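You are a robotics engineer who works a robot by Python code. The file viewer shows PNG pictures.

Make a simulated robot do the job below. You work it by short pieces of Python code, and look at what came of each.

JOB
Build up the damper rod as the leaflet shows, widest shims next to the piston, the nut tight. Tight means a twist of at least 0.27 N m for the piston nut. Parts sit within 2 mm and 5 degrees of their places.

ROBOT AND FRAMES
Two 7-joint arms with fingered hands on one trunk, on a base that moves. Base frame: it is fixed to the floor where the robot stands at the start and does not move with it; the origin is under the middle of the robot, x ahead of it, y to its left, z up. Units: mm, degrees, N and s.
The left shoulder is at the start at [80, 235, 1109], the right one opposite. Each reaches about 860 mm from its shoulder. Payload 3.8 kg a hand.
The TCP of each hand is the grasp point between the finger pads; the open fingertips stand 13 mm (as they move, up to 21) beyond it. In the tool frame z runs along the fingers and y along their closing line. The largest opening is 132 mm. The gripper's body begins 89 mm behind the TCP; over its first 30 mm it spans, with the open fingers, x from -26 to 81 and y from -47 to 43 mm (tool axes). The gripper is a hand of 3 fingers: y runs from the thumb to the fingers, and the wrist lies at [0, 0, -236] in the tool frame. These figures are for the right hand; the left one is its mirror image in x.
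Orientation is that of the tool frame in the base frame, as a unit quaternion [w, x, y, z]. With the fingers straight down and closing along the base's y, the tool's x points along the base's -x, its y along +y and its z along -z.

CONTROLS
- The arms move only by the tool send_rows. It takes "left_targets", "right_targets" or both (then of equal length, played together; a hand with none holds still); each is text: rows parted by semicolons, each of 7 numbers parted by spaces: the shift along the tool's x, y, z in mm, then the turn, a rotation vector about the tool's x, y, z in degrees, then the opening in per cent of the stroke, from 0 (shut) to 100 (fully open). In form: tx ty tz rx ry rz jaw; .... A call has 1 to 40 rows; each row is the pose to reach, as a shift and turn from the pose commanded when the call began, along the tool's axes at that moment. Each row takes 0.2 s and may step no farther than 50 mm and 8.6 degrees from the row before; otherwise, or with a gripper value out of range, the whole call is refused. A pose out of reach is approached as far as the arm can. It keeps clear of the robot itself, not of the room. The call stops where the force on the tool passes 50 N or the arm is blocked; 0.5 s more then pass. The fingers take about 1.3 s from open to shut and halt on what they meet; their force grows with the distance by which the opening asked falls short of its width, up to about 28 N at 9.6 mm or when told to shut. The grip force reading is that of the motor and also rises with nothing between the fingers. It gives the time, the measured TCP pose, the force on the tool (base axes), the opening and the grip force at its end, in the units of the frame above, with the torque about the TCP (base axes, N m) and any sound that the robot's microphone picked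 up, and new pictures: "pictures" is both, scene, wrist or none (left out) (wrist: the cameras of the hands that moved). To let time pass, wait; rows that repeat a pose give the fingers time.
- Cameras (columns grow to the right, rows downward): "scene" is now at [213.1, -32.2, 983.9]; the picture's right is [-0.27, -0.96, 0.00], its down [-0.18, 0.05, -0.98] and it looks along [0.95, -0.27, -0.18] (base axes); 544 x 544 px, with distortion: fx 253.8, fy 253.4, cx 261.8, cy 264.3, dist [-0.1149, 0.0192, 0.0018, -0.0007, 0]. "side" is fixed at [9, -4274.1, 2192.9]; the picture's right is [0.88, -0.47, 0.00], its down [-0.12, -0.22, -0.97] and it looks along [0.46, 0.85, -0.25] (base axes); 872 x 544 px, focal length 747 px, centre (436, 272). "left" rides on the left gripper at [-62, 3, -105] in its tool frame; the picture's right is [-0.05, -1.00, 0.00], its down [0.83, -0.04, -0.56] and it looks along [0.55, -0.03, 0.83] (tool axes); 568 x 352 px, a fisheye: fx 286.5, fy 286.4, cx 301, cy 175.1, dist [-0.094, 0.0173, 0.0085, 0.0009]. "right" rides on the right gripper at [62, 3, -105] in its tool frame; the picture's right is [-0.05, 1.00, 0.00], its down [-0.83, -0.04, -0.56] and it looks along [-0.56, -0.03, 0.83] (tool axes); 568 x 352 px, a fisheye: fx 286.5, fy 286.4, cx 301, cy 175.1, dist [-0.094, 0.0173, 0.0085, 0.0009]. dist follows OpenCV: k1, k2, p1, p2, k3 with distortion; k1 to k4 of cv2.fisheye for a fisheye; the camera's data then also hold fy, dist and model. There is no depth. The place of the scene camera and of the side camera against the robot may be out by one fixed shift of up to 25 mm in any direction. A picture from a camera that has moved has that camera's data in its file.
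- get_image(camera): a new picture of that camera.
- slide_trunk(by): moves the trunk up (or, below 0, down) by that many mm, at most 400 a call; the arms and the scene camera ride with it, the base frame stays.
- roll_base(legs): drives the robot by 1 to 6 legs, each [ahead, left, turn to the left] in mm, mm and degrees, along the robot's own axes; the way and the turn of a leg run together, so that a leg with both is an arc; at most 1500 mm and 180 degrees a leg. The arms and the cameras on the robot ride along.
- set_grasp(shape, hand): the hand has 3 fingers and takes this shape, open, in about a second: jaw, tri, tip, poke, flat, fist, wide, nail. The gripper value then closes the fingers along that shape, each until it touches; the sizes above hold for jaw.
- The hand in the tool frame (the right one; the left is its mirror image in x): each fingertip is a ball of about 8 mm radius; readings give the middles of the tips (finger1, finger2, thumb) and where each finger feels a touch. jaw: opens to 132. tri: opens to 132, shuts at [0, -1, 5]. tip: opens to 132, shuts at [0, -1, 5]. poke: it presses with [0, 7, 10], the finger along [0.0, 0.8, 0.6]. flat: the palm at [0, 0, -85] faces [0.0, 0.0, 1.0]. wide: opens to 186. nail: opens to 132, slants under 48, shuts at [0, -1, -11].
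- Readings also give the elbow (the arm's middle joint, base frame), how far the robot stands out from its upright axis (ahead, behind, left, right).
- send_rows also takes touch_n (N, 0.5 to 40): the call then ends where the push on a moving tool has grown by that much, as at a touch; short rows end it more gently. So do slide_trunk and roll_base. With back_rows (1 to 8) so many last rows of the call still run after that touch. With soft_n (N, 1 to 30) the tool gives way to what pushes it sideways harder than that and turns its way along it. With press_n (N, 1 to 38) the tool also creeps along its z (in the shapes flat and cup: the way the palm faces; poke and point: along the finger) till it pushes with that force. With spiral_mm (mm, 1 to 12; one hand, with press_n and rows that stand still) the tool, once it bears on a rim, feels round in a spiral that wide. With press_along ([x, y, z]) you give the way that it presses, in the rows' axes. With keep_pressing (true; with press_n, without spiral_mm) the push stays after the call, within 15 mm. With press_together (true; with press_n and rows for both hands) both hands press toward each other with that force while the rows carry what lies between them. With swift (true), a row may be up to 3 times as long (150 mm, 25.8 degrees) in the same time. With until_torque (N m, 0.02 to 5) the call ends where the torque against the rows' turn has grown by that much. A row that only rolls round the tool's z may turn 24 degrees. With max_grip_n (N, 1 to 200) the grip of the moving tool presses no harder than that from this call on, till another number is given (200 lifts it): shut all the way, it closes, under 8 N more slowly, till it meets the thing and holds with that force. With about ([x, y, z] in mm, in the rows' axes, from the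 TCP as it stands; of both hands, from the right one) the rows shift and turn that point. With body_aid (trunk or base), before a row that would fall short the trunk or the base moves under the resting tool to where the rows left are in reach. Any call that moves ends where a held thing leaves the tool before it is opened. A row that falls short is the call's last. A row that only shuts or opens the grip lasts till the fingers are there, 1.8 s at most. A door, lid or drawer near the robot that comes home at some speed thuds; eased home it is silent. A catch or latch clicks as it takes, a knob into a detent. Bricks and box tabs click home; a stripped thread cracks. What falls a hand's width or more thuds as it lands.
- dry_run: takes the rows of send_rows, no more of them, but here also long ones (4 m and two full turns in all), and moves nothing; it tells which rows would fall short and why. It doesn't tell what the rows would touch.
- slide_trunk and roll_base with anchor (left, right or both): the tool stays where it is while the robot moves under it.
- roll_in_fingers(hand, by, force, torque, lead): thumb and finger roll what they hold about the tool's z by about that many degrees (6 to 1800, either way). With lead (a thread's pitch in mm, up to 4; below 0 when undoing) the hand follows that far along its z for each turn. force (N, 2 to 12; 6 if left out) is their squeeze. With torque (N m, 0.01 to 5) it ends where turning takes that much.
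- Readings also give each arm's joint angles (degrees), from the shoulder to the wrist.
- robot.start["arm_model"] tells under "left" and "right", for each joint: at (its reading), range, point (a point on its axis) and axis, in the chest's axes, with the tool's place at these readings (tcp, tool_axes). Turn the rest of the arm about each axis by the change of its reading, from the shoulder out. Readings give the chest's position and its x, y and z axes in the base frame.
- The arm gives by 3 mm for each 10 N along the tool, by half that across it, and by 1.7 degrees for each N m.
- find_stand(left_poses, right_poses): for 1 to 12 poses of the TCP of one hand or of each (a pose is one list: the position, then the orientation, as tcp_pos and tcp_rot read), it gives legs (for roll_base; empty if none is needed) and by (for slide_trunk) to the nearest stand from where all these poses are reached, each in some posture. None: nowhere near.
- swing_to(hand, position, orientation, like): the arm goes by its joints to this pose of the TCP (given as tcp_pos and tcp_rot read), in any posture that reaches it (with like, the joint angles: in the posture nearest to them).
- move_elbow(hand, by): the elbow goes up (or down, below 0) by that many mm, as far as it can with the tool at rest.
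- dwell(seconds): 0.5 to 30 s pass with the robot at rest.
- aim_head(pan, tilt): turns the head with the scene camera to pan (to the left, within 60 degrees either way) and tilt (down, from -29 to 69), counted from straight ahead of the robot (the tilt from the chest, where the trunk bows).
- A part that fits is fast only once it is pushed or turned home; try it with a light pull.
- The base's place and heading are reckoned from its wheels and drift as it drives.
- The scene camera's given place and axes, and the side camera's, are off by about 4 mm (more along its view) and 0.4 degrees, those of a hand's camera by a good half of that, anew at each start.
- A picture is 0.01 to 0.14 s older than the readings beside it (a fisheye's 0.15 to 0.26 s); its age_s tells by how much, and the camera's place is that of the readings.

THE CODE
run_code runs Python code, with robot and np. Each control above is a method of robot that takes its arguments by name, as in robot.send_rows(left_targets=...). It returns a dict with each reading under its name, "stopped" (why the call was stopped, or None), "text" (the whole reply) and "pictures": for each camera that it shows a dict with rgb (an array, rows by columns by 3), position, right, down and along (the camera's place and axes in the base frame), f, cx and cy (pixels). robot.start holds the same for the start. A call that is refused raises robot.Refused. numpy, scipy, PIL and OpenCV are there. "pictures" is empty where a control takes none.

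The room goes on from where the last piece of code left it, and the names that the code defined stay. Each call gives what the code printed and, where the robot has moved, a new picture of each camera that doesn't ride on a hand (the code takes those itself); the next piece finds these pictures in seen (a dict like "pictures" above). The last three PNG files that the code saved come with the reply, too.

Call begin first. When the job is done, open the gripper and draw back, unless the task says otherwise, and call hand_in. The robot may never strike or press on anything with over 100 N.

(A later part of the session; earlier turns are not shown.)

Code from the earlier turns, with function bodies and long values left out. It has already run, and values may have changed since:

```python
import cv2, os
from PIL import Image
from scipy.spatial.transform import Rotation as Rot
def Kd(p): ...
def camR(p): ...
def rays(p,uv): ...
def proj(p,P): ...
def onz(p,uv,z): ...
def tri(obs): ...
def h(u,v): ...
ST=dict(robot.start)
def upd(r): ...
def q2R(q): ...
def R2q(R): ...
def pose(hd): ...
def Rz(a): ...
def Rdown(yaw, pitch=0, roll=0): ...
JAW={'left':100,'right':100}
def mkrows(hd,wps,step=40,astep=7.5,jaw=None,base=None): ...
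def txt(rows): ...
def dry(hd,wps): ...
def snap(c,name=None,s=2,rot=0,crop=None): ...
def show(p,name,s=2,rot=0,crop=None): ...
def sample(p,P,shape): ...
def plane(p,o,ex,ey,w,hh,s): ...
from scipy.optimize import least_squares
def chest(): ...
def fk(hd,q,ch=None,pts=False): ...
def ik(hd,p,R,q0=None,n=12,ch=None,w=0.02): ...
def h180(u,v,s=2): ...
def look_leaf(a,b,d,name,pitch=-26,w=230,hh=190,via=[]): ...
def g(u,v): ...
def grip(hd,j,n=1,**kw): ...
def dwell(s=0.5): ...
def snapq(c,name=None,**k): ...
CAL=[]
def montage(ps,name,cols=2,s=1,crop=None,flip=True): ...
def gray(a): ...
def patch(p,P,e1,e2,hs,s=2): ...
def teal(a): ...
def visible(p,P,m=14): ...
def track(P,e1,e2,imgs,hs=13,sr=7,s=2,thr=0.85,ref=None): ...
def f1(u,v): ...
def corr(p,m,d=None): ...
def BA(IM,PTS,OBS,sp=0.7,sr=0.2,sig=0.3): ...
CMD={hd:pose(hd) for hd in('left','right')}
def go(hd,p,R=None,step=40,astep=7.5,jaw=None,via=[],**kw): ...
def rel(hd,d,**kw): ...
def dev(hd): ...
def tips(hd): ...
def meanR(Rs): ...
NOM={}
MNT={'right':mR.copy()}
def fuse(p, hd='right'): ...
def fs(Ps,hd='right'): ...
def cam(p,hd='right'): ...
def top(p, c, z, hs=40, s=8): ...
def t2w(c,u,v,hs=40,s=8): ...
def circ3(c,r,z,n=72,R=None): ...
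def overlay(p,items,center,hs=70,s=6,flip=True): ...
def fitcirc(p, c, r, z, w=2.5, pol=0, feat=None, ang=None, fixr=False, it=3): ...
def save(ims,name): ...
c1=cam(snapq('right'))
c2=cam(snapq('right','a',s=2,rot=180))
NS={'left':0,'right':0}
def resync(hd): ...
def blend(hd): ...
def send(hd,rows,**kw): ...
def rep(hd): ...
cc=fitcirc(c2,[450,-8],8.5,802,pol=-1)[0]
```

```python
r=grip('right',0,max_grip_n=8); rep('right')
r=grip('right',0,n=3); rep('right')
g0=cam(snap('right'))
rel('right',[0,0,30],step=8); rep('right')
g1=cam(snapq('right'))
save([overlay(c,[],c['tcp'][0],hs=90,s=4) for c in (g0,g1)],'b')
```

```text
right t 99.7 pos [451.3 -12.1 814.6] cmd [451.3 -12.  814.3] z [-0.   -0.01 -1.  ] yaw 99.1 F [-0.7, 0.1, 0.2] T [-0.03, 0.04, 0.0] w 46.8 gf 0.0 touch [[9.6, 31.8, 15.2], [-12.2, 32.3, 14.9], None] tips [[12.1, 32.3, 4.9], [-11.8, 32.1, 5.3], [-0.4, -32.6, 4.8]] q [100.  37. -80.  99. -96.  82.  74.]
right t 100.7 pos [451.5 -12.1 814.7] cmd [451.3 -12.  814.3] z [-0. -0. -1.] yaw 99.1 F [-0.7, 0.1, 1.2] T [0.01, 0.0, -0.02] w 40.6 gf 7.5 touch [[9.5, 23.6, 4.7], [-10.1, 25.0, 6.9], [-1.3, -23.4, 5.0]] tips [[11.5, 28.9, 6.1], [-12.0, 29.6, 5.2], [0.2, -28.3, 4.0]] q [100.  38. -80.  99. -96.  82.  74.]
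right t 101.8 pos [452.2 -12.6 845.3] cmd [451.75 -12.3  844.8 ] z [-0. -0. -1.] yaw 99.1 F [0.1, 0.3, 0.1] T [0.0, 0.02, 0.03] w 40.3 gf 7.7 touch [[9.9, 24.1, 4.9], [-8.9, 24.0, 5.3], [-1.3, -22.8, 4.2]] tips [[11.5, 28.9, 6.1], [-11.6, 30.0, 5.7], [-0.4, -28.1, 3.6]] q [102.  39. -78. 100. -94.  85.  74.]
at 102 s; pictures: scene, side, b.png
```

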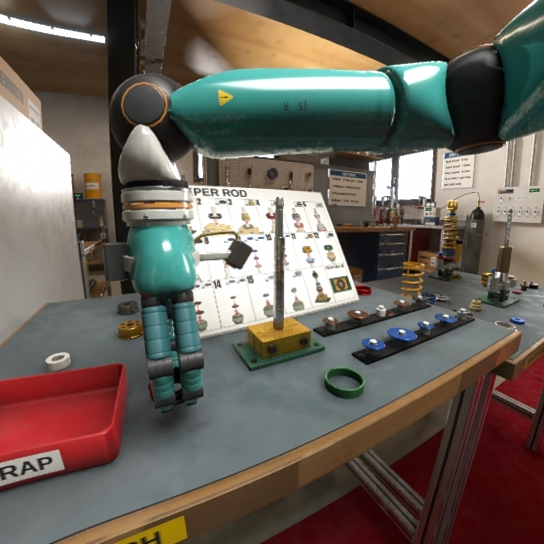

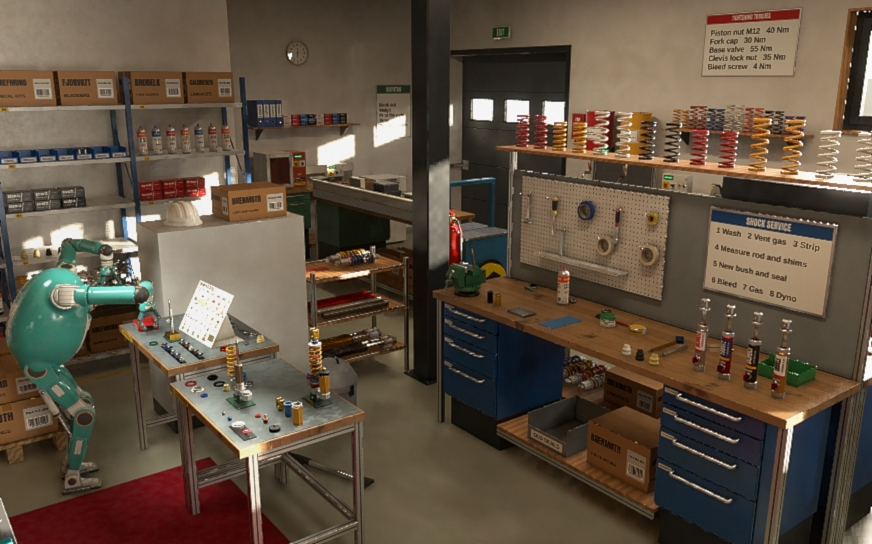

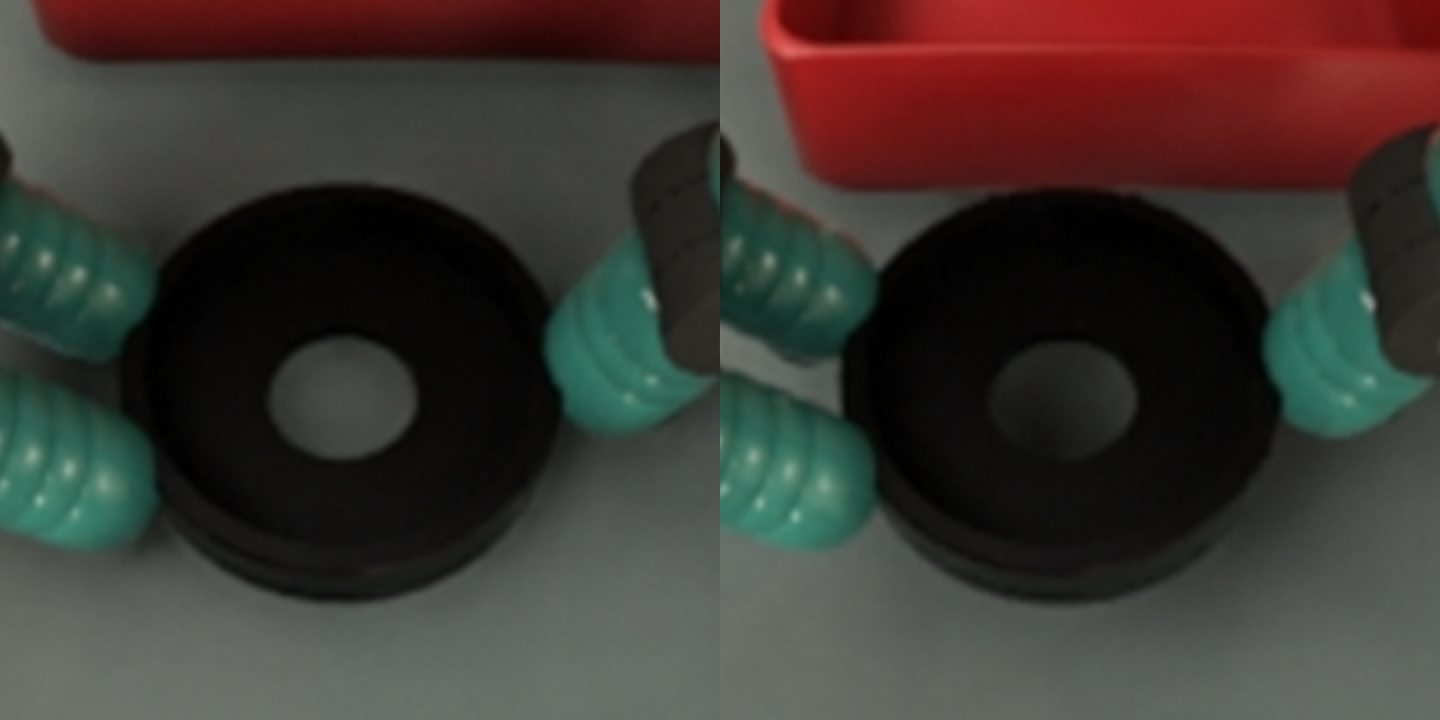

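```python
def camat(p,ps,hd='right'):
    tm,Rm=ps; tn,Rn=NOM[hd]; q=dict(p); q['tcp']=(tm.copy(),Rm.copy()); q['position']=tm+Rm@tn; q['right'],q['down'],q['along']=(Rm@Rn).T; q['fused']=1
    return corr(q,MNT[hd])
def look(hd='right',n=1):
    dwell(0.5); p=snap(hd)
    if n>1: p['rgb']=np.mean([p['rgb']]+[snap(hd)['rgb'] for i in range(n-1)],0).round().astype(np.uint8)
    return camat(p,CMD[hd],hd)
ROD=np.array([547.9,-157.4]); ZT=1027.0; ZB=801.0
go('right',[450,-12,1065],step=25)
go('right',[ROD[0],ROD[1],1060],Rdown(160),step=20); rep('right')
c=look(); S1=snap('scene')
tz=CMD['right'][0][2]
ho=fitcirc(c,CMD['right'][0],8.1,tz-12,pol=-1); print(ho, fitcirc(c,CMD['right'][0],24,tz-3.5,pol=1,ang=np.arange(100,220,4)))
save([overlay(c,[(circ3(ho[0],ho[1],tz-12),(255,0,0)),(circ3(ROD,5,ZT),(0,255,0)),(circ3(ROD,8,ZT-50),(0,255,0))],[*ROD,ZT],hs=70,s=6),overlay(S1,[],[*ROD,ZT],hs=60,s=7,flip=False)],'b')
```

```text
right t 106.8 pos [ 548.  -158.2 1059.8] cmd [ 547.95 -157.8  1059.9 ] z [ 0.  0. -1.] yaw 160.2 F [-0.2, -0.9, -0.3] T [-0.03, 0.03, 0.02] w 39.8 gf 7.7 touch [[8.9, 23.6, 4.6], [-9.1, 23.8, 5.4], [-1.0, -22.0, 4.0]] tips [[11.5, 28.9, 6.1], [-11.6, 30.0, 5.7], [-0.4, -28.1, 3.6]] q [117.  57. -70.  82. -77. 102. -17.]
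(array([ 546.19, -158.9 ]), np.float64(7.886542746690464), 85, 0.12684197369354866) (array([ 549.38, -158.51]), np.float64(24.121332002772334), 30, 0.20710326762436893)
at 107 s; pictures: scene, side, b.png
```

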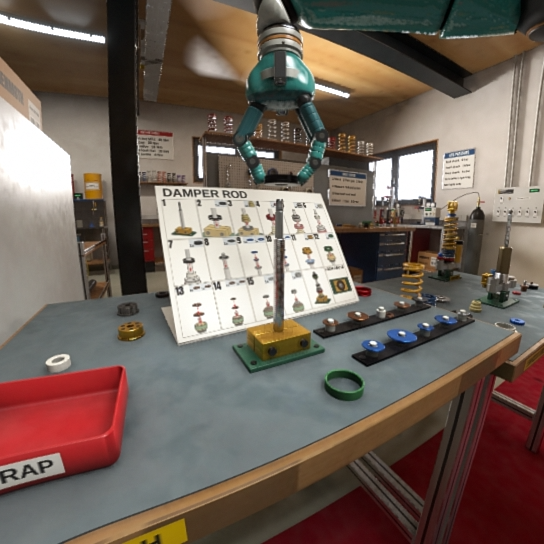

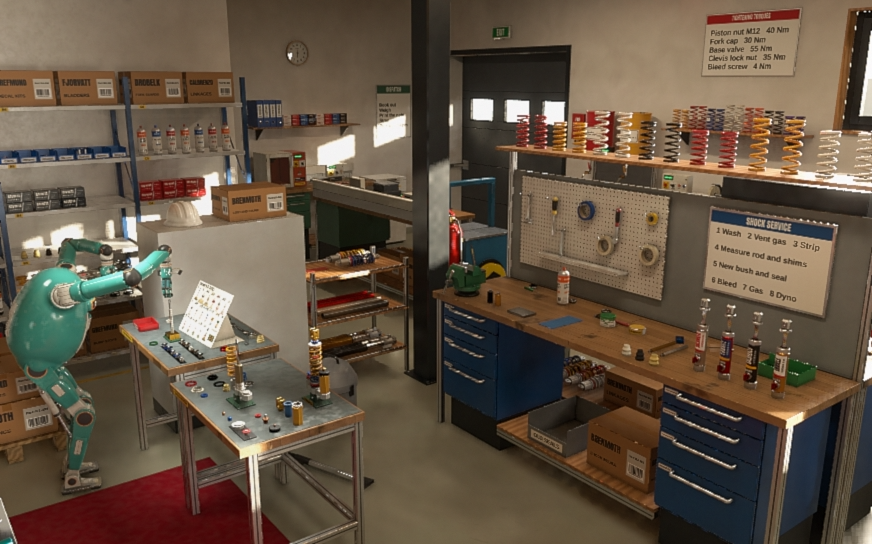

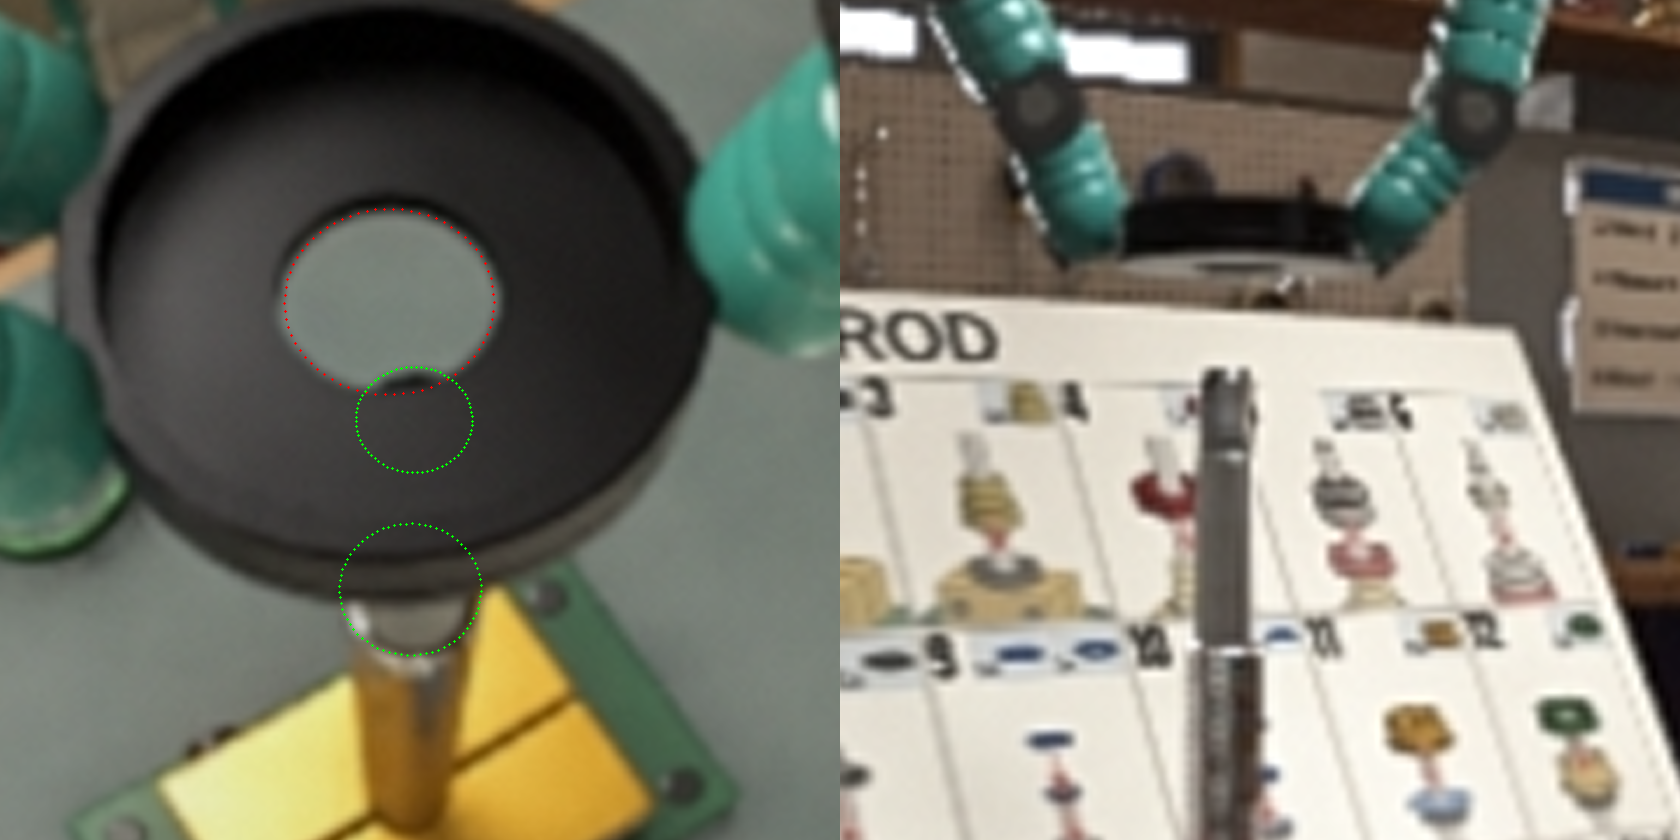

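```python
def model_pts(circles,x,campos,n=90):
    # circles: (r,z,side) side: 'far','near','all' ; x: cx,cy,cz,rx,ry,(dr)
    Rm=Rot.from_rotvec([x[3],x[4],0],degrees=True).as_matrix(); a=np.linspace(0,2*np.pi,n,endpoint=False)
    N=np.c_[np.cos(a),np.sin(a),0*a]; out=[]
    for k,(r,z,side) in enumerate(circles):
        P=(N*r+[0,0,z])@Rm.T+x[:3]; v=P-campos; v[:,2]=0; v/=np.linalg.norm(v,axis=1)[:,None]; d=(N*v).sum(1)
        m={'far':d>0.05,'near':d<-0.05,'all':d>-2}[side]
        out+= [(k,ai) for ai in a[m]]
    return np.array(out)
def mp(circles,idx,x,dr=0):
    Rm=Rot.from_rotvec([x[3],x[4],0],degrees=True).as_matrix(); k=idx[:,0].astype(int); a=idx[:,1]
    r=np.array([c[0] for c in circles])[k]+dr+(x[5] if len(x)>5 else 0); z=np.array([c[1] for c in circles])[k]
    return np.c_[r*np.cos(a),r*np.sin(a),z]@Rm.T+x[:3]
def fitmodel(p,circles,x0,sig=(3,3,0.7,2,2,0.01),ws=(6,4,2.5,2),feat=None,useteal=True,verbose=True):
    x0=np.r_[x0,np.zeros(6-len(x0))].astype(float); x=x0.copy(); sig=np.array(sig,float)
    img=cv2.GaussianBlur(p['rgb'].astype(np.float32),(0,0),0.6)
    tm=cv2.dilate(cv2.morphologyEx(teal(img).astype(np.uint8),cv2.MORPH_OPEN,np.ones((3,3))),np.ones((5,5))) if useteal else np.zeros(img.shape[:2],np.uint8)
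    if feat: img=feat(img).astype(np.float32)[...,None]
    for w in ws:
        idx=model_pts(circles,x,p['position'])
        u=proj(p,mp(circles,idx,x)); i2=idx.copy(); i2[:,1]+=0.01; tg=proj(p,mp(circles,i2,x))-u; tg/=np.linalg.norm(tg,axis=1)[:,None]; nn=np.c_[tg[:,1],-tg[:,0]]
        s=np.arange(-w-.25,w+.26,0.25); U=(u[:,None,:]+s[None,:,None]*nn[:,None,:]).astype(np.float32)
        v=cv2.remap(img,U[...,0],U[...,1],cv2.INTER_CUBIC).reshape(len(u),len(s),-1)
        v=cv2.GaussianBlur(v,(0,0),sigmaX=1.5,sigmaY=0.3).reshape(len(u),len(s),-1)
        G=np.linalg.norm(np.gradient(v,axis=1),axis=2); Gw=G*np.exp(-0.5*(s/w)**2*0.5)
        i=np.clip(Gw.argmax(1),1,len(s)-2); ar=np.arange(len(u))
        for _ in range(4):
            i=np.where((G[ar,np.minimum(i+1,len(s)-1)]>G[ar,i])&(i<len(s)-2),i+1,np.where((G[ar,i-1]>G[ar,i])&(i>1),i-1,i))
        den=G[ar,i-1]-2*G[ar,i]+G[ar,i+1]; off=np.where(den<0,0.5*(G[ar,i-1]-G[ar,i+1])/np.minimum(den,-1e-9),9)
        st=G[ar,i]; E=u+(s[i]+0.25*off)[:,None]*nn
        ok=(abs(off)<=1)&(st>0.5)&(cv2.remap(tm,E[:,None,0].astype(np.float32),E[:,None,1].astype(np.float32),cv2.INTER_NEAREST)[:,0]==0)
        wt=np.clip(st/np.median(st[ok]),0,1)[ok]
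        def f(y): return np.r_[wt*((proj(p,mp(circles,idx[ok],y))-E[ok])*nn[ok]).sum(1)/0.6,(y-x0)/sig]
        def rho(z):
            r=np.array([z,np.ones_like(z),np.zeros_like(z)]); m=ok.sum(); cc=0.5
            r[0,:m]=cc*np.log1p(z[:m]/cc); r[1,:m]=1/(1+z[:m]/cc); r[2,:m]=-1/cc/(1+z[:m]/cc)**2; return r
        so=least_squares(f,x,loss=rho); x=so.x
    res=so.fun[:ok.sum()]*0.6
    if verbose: print('fit',x,'n',ok.sum(),'/',len(ok),'med %.2f'%np.median(abs(res)),'inl %.2f'%np.mean(abs(res)<0.5))
    return x,mp(circles,model_pts(circles,x,p['position']),x)
CUP=[(24,10,'far'),(24,0,'near'),(8.3,3,'near'),(8.3,0,'far')]
for cc_ in (c2,g0): x,_=fitmodel(cc_,CUP,[451.8,-11,801],sig=(3,3,3,3,3,.01)); print('  tool',cc_['tcp'][1].T@(x[:3]-cc_['tcp'][0]))
x,_=fitmodel(g1,CUP,[451.8,-11,831],sig=(3,3,3,3,3,.01)); print('  tool',g1['tcp'][1].T@(x[:3]-g1['tcp'][0]))
x,P=fitmodel(c,CUP,[546.2,-159,1046],sig=(3,3,3,3,3,.01)); print('  tool',c['tcp'][1].T@(x[:3]-c['tcp'][0]))
# rod dimensions from the earlier views
ims=[]
for i in (0,2,4):
    cc_=cam(CAL[i]); ims.append(overlay(cc_,[(circ3(ROD,5,ZT,24),(0,255,0)),(circ3(ROD,6,ZT-2,24),(255,0,0)),(circ3(ROD,7.5,ZT-57,24),(0,255,0)),(circ3(ROD,7.5,841,24),(0,255,0))],[*ROD,ZT-70],hs=48,s=6))
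save(ims,'a'); save([overlay(c,[(P,(255,0,0))],x[:3],hs=70,s=6)],'b')
```

```text
fit [451.91 -10.16 799.72   2.54   0.12   0.  ] n 174 / 174 med 0.17 inl 0.93
  tool [ 2.6   0.24 42.63]
fit [449.14 -11.53 800.86   0.52  -0.58   0.  ] n 153 / 176 med 0.20 inl 0.81
  tool [-1.63  1.67 13.6 ]
fit [449.45 -11.48 830.82   0.86  -0.93   0.  ] n 153 / 176 med 0.27 inl 0.79
  tool [-1.75  1.64 14.43]
fit [ 545.96 -158.81 1046.27    1.46    0.39    0.  ] n 157 / 176 med 0.19 inl 0.84
  tool [-1.55  1.65 13.62]
at 107 s; pictures: a.png, b.png
```

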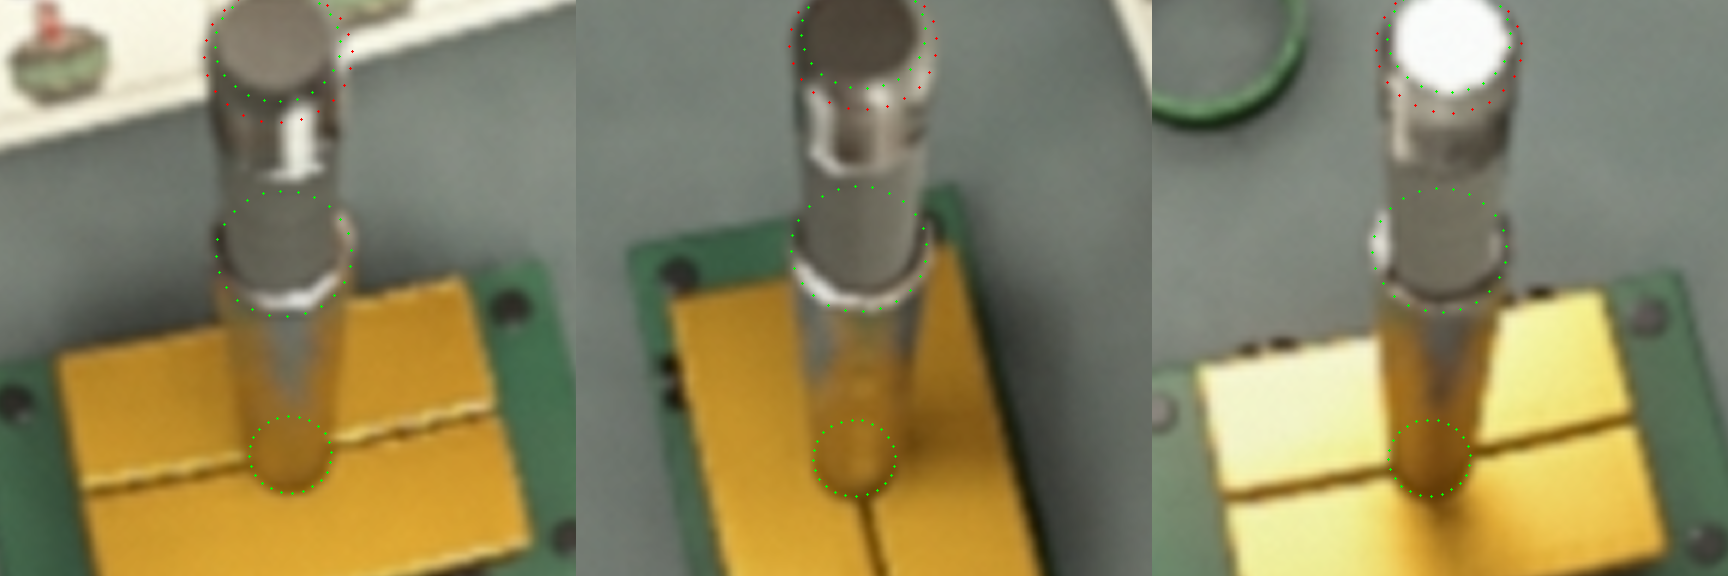

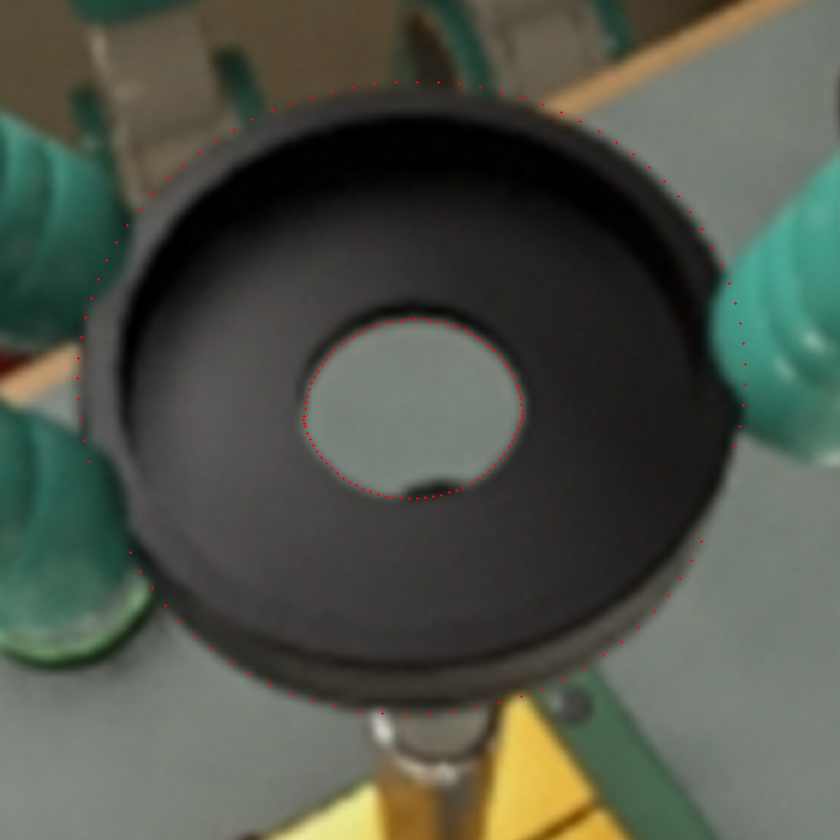

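```python
d=ROD-x[:2]; rel('right',[d[0],d[1],-12],step=6); rep('right')
c=look(); x,P=fitmodel(c,CUP,[*ROD,CMD['right'][0][2]-13.6],sig=(3,3,1,3,3,.01))
i1=overlay(c,[(P,(255,0,0)),(circ3(ROD,4.6,ZT,36),(0,255,0))],x[:3],hs=70,s=6)
rel('right',[0,0,-50],step=3,touch_n=3); rep('right')
c=look(); x,P=fitmodel(c,CUP,[*ROD,CMD['right'][0][2]-13.6],sig=(3,3,1,3,3,.01))
i2=overlay(c,[(P,(255,0,0)),(circ3(ROD,4.6,ZT,36),(0,255,0))],x[:3],hs=70,s=6)
save([i1,i2],'b')
```

```text
right t 108.2 pos [ 548.4 -154.9 1048.3] cmd [ 549.39 -155.89 1048.03] z [ 0.01 -0.   -1.  ] yaw 160.1 F [-0.5, -0.9, -0.7] T [0.04, 0.03, 0.0] w 40.2 gf 7.3 touch [[8.3, 23.6, 5.2], [-9.1, 24.1, 4.9], [-0.9, -22.4, 3.9]] tips [[11.5, 28.9, 6.1], [-11.4, 29.7, 4.7], [-0.3, -28.9, 3.7]] q [116.  56. -70.  82. -78. 101. -17.]
fit [ 547.36 -156.63 1034.32    1.41    1.49    0.  ] n 156 / 176 med 0.15 inl 0.87
right t 112.5 pos [ 548.4 -155.6  998.9] cmd [ 549.14 -155.82  998.25] z [ 0.01 -0.   -1.  ] yaw 160.1 F [-0.7, -0.1, -0.5] T [-0.01, 0.01, 0.01] w 40.2 gf 8.4 touch [[8.9, 22.8, 5.0], [-8.9, 24.0, 5.3], [-1.0, -22.9, 3.6]] tips [[11.5, 28.9, 6.1], [-11.4, 29.7, 4.7], [-0.3, -28.9, 3.7]] q [111.  57. -71.  86. -81.  96. -15.]
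fit [ 547.33 -156.65  984.75   -0.11    0.12    0.  ] n 146 / 176 med 0.14 inl 0.87
at 113 s; pictures: scene, side, b.png
```

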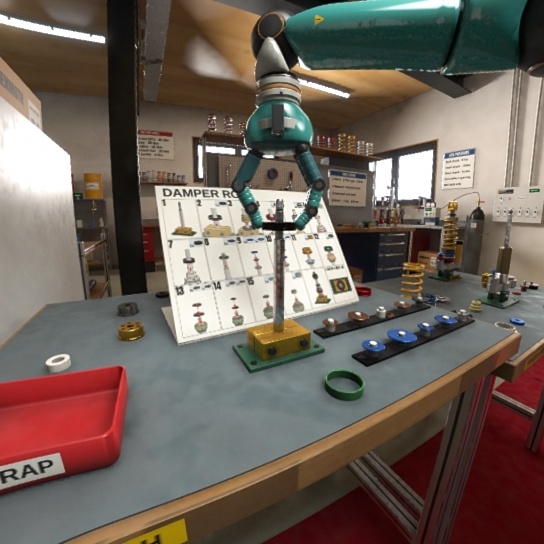

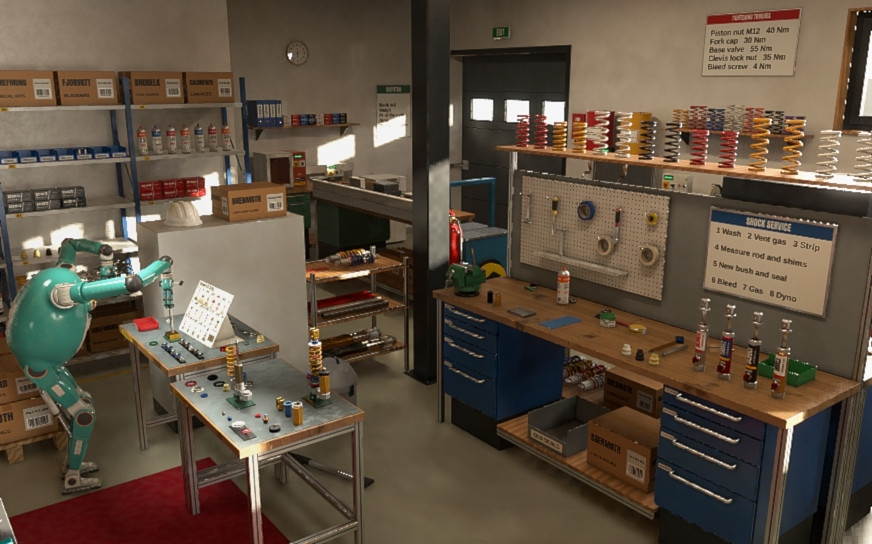

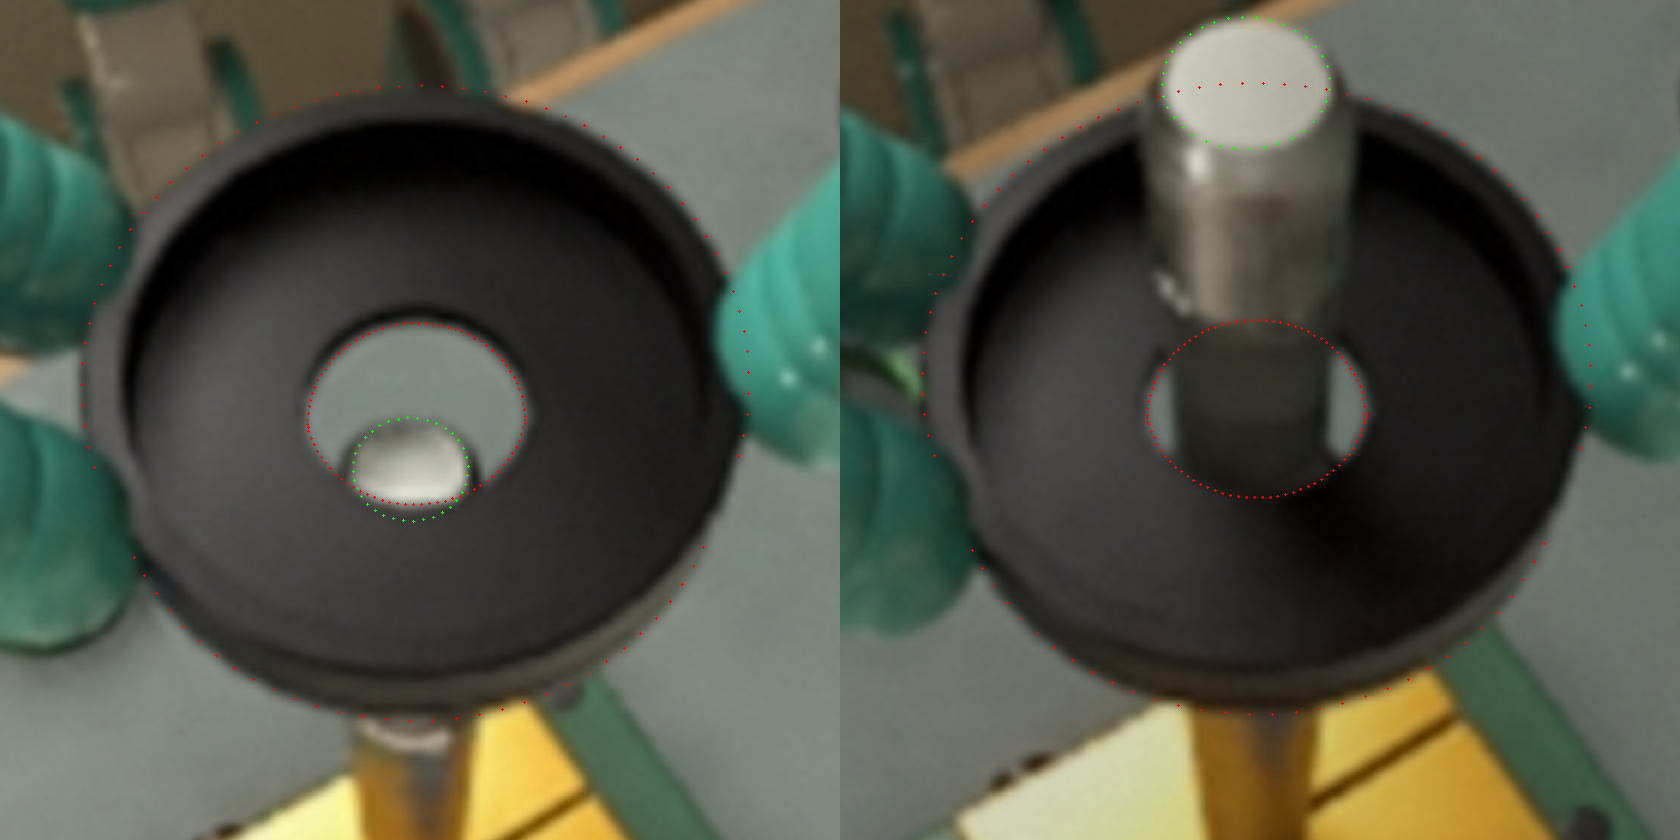

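```python
d=ROD-x[:2]; rel('right',[d[0],d[1],-6],step=3,touch_n=3); rep('right')
r=rel('right',[0,0,-20],step=1.5,touch_n=4); rep('right')
if not r['stopped']:
    r=rel('right',[0,0,948-CMD['right'][0][2]],step=2,touch_n=4); rep('right')
c=look(); show(c,'a',2,180); S1=snap('scene'); save([overlay(S1,[],[*ROD,ZT-50],hs=100,s=5,flip=False)],'b')
```

```text
right t 113.9 pos [ 550.4 -155.9  993. ] cmd [ 549.85 -156.43  992.4 ] z [ 0.01 -0.   -1.  ] yaw 160.1 F [-0.3, -0.2, -0.5] T [-0.02, 0.04, 0.0] w 40.2 gf 8.8 touch [[9.3, 23.5, 4.5], [-8.9, 23.9, 4.7], [-0.9, -22.1, 4.1]] tips [[11.5, 28.9, 6.1], [-11.4, 29.7, 4.7], [-0.3, -28.9, 3.7]] q [110.  57. -71.  86. -81.  96. -15.]
right t 117.0 pos [ 549.6 -155.5  972.2] cmd [ 549.81 -156.28  972.37] z [ 0.01 -0.   -1.  ] yaw 160.1 F [0.4, 0.5, -0.3] T [0.02, 0.0, -0.02] w 40.2 gf 7.6 touch [[8.5, 22.7, 4.7], [-8.3, 23.6, 4.1], [-1.6, -22.1, 4.5]] tips [[11.5, 28.9, 6.1], [-11.4, 29.7, 4.7], [-0.3, -28.9, 3.7]] q [108.  57. -72.  87. -82.  94. -15.]
right t 119.9 pos [ 548.8 -156.1  947.5] cmd [ 549.64 -156.25  947.92] z [ 0.01 -0.   -1.  ] yaw 160.1 F [0.5, 0.3, 0.1] T [0.02, -0.01, -0.01] w 40.2 gf 7.8 touch [[8.8, 22.7, 5.1], [-8.4, 23.4, 5.0], [-1.5, -22.0, 3.9]] tips [[11.5, 28.9, 6.1], [-11.4, 29.7, 4.7], [-0.3, -28.9, 3.7]] q [106.  56. -72.  88. -84.  92. -15.]
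at 120 s; pictures: scene, side, a.png, b.png
```

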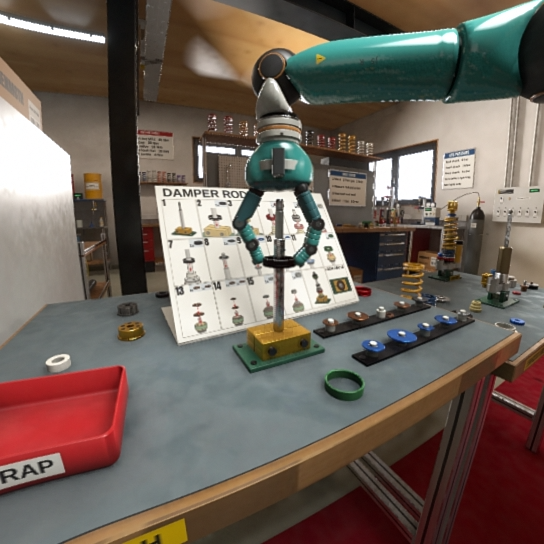

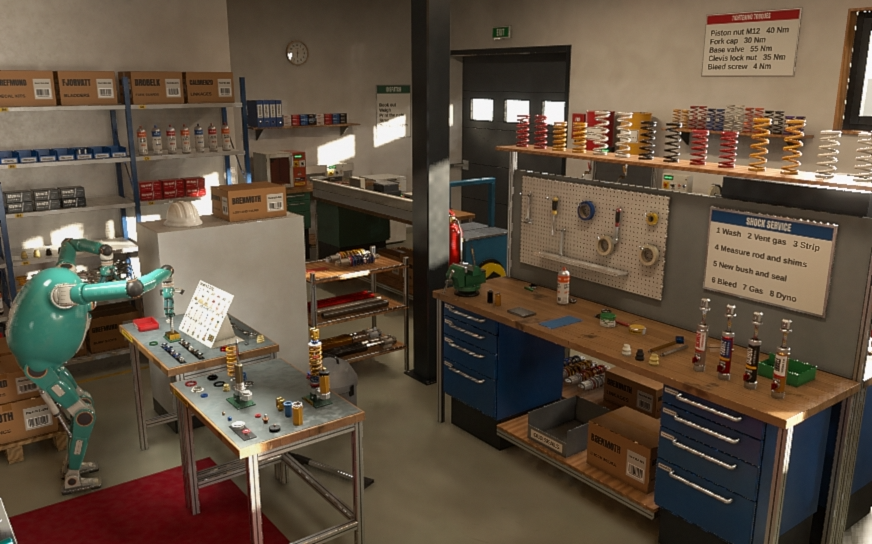

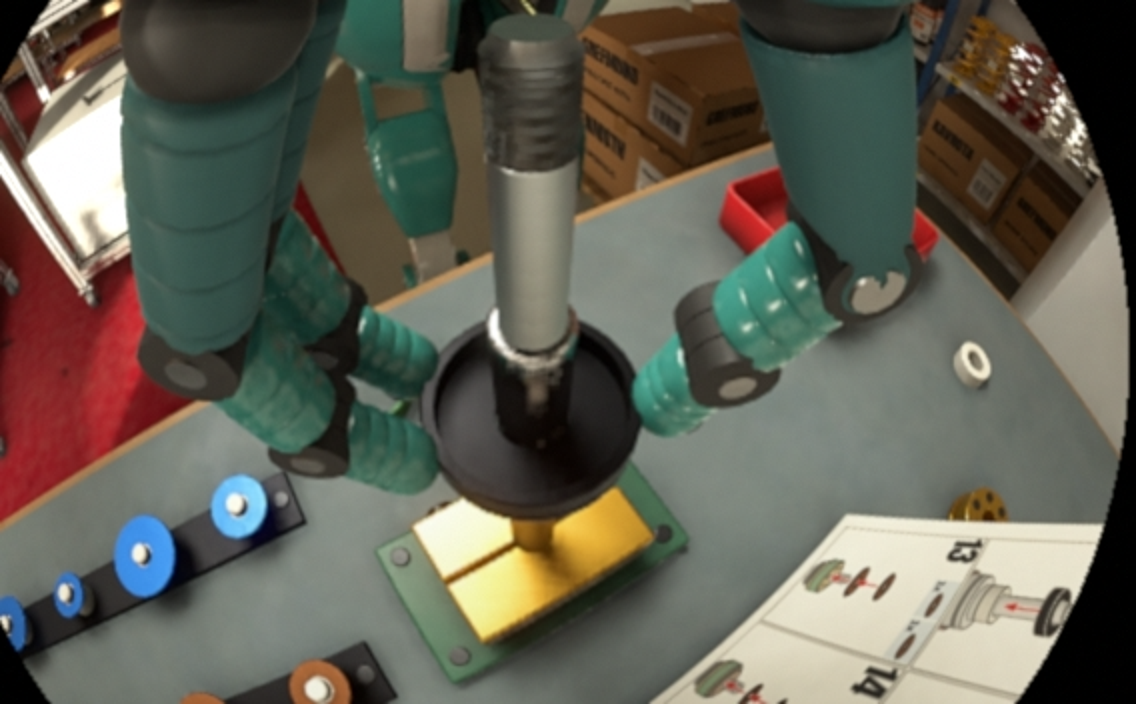

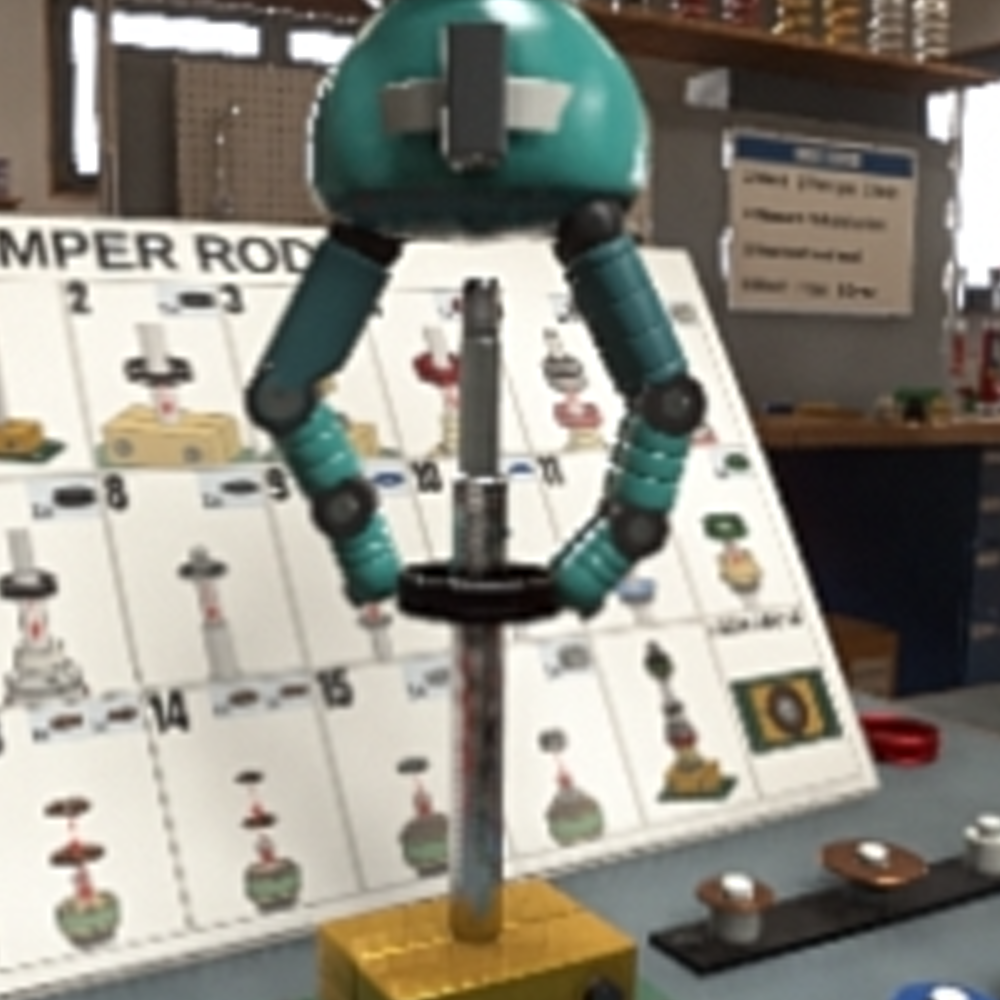

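```python
rel('right',[0,0,-9],step=1.5,touch_n=3); rep('right')
r=grip('right',48,n=4); rep('right')
c=look(); 
go('right',[ROD[0],ROD[1],1060],step=20)
c2=look(); S1=snap('scene')
x,P=fitmodel(c,CUP[:2],[*ROD,841],sig=(3,3,3,3,3,.01))
save([overlay(c,[(P,(255,0,0))],[*ROD,845],hs=70,s=6),overlay(S1,[],[*ROD,860],hs=60,s=7,flip=False)],'b')
```

```text
right t 122.0 pos [ 548.5 -156.2  938.7] cmd [ 549.45 -156.24  938.88] z [ 0.01 -0.   -1.  ] yaw 160.1 F [-0.5, -0.2, 0.3] T [0.0, 0.03, -0.02] w 40.2 gf 7.9 touch [[9.1, 22.9, 4.8], [-8.8, 24.8, 4.8], [-1.3, -21.8, 4.5]] tips [[11.5, 28.9, 6.1], [-11.4, 29.7, 4.7], [-0.3, -28.9, 3.7]] q [105.  56. -73.  88. -85.  91. -15.]
right t 123.8 pos [ 548.6 -156.2  938.9] cmd [ 549.45 -156.24  938.88] z [ 0.01 -0.   -1.  ] yaw 160.1 F [0.4, -0.3, 0.7] T [-0.01, 0.01, -0.01] w 63.3 gf 0.0 touch None tips [[12.1, 38.9, 5.1], [-11.6, 40.0, 5.0], [-0.2, -41.0, 4.0]] q [105.  56. -73.  88. -85.  91. -15.]
fit [ 547.14 -156.64  835.37   -1.2     0.94   -0.  ] n 87 / 88 med 0.14 inl 0.93
at 127 s; pictures: scene, side, b.png
```

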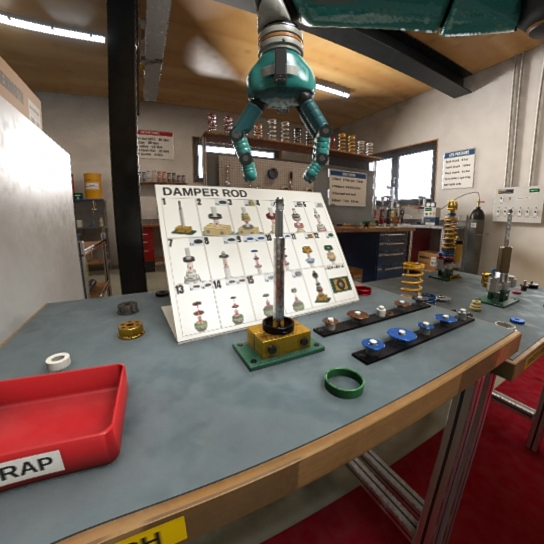

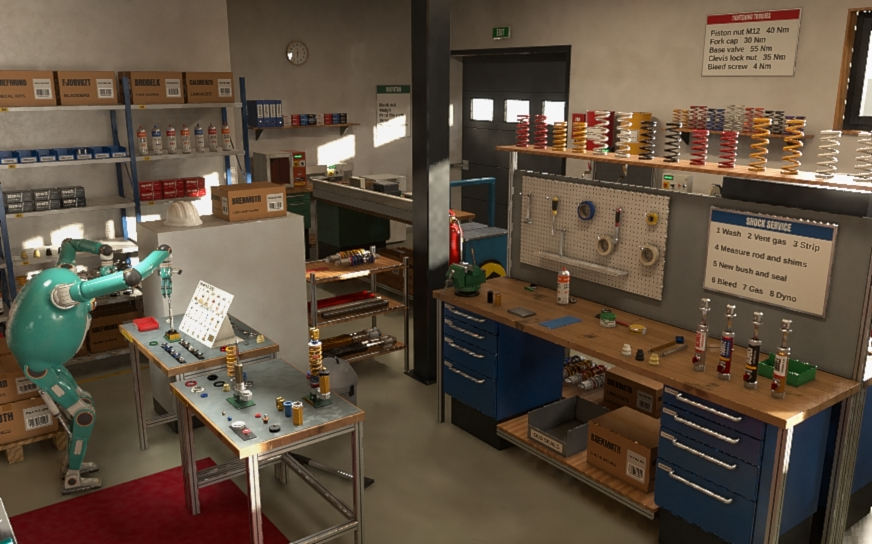

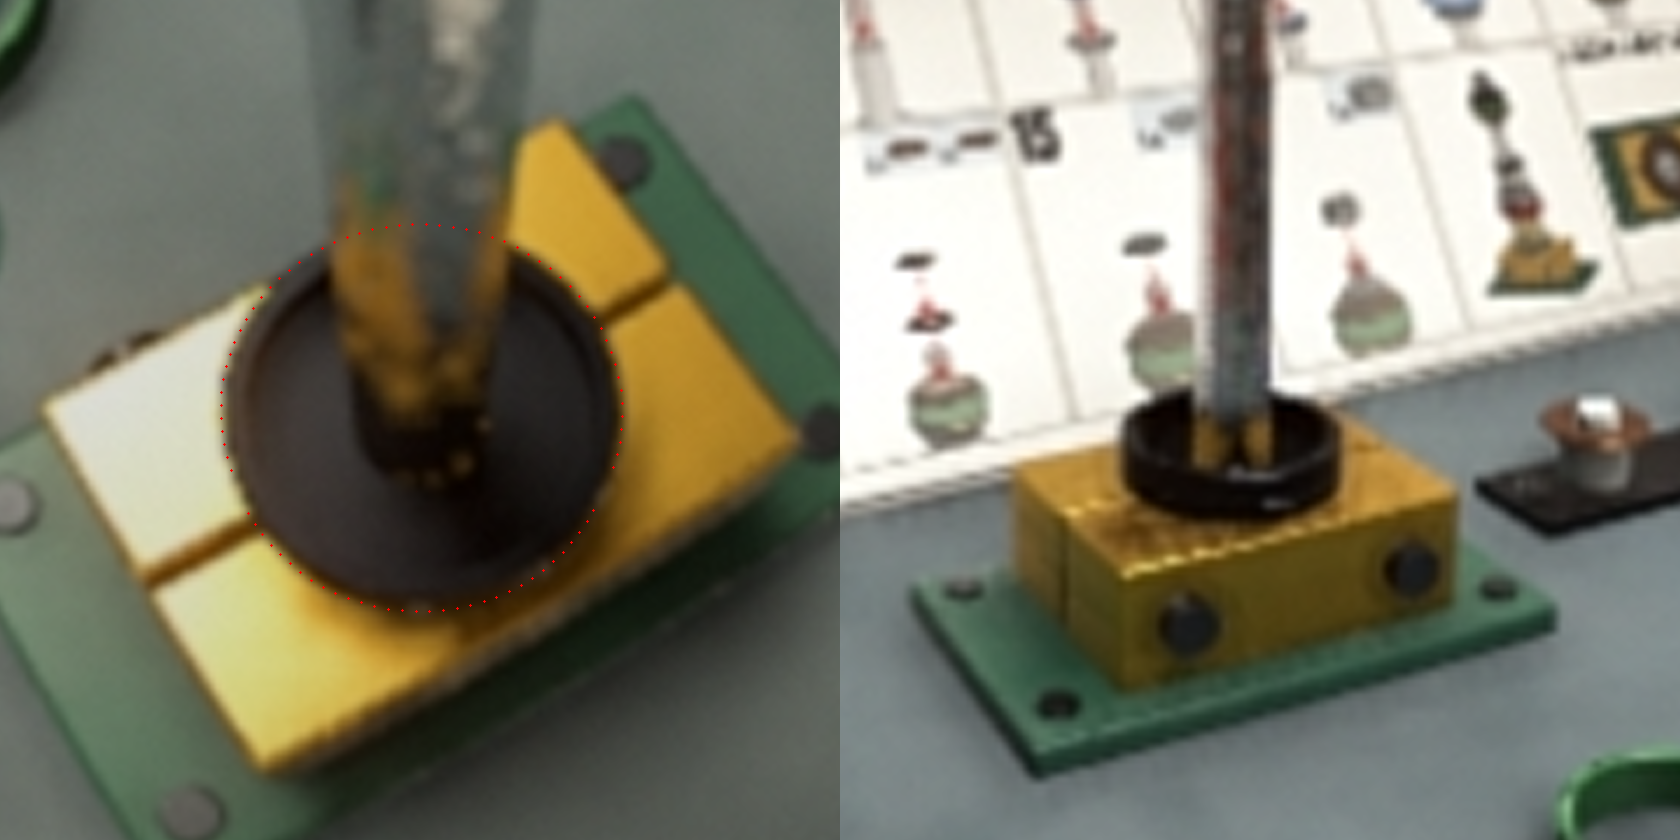

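```python
go('right',[400,-320,1080],Rdown(40),via=[([520,-200,1080],Rdown(140))]); rep('right'); print(ST['right_elbow'])
def drive(legs,**kw):
    r=upd(robot.roll_base(legs=legs,**kw)); resync('left'); resync('right')
    print(r['stopped'],ST['robot x, y, heading'],ST['chest position'],ST['stands out'],'L',ST['left_tcp_pos'],'R',ST['right_tcp_pos']); return r
def legto(x,y,hd):
    bx,by,bh=ST['robot x, y, heading']; d=Rz(-bh)@np.array([x-bx,y-by,0]); out=[[float(d[0]),float(d[1]),0.]]
    if abs(hd-bh)>0.5: out.append([0.,0.,float(hd-bh)])
    return out
r=drive(legto(130,-378,25)); print(r['text'][-600:])
```

```text
right t 130.4 pos [ 400.4 -318.7 1080.5] cmd [ 400.2  -319.35 1080.25] z [-0.  0. -1.] yaw 39.6 F [-0.1, 0.0, -0.3] T [0.0, 0.01, 0.01] w 63.3 gf 0.1 touch None tips [[12.1, 38.9, 5.1], [-11.6, 40.0, 5.0], [-0.2, -41.0, 4.0]] q [121.  97. -74. 115. -64. 102.  98.]
[187.4, -518.6, 1244.4]
None [130.8, -379.6, 23.6] [151.8, -369.6, 1120.3] [455.0, 280.0, 614.0, 589.0] L [272.0, 10.5, 999.4] R [622.4, -510.9, 1080.4]
t_force: [0.8, 0.7, 0.3]
right_ft_torque: [0.02, -0.03, 0.01]
right_grip_width: 63.3
right_finger_force: 0.1
right_shape: jaw
right_fingertips: [[12.1, 38.9, 5.1], [-11.6, 40.0, 5.0], [-0.2, -41.0, 4.0]]
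right_joint angles: [121.3, 96.7, -73.7, 114.8, -64.1, 101.9, 98.4]
right_elbow: [505.0, -776.5, 1242.5]
trunk travel left (down, up): [-419.0, 63.0]
robot x, y, heading: [130.8, -379.6, 23.6]
stands out: [455.0, 280.0, 614.0, 589.0]
chest position: [151.8, -369.6, 1120.3]
chest axes: [[0.8541, 0.3756, -0.3598], [-0.4026, 0.9154, -0.0002], [0.3293, 0.1451, 0.933]]
head pan, tilt: [-15.7, 10.6]
at 135 s; pictures: scene, side
```

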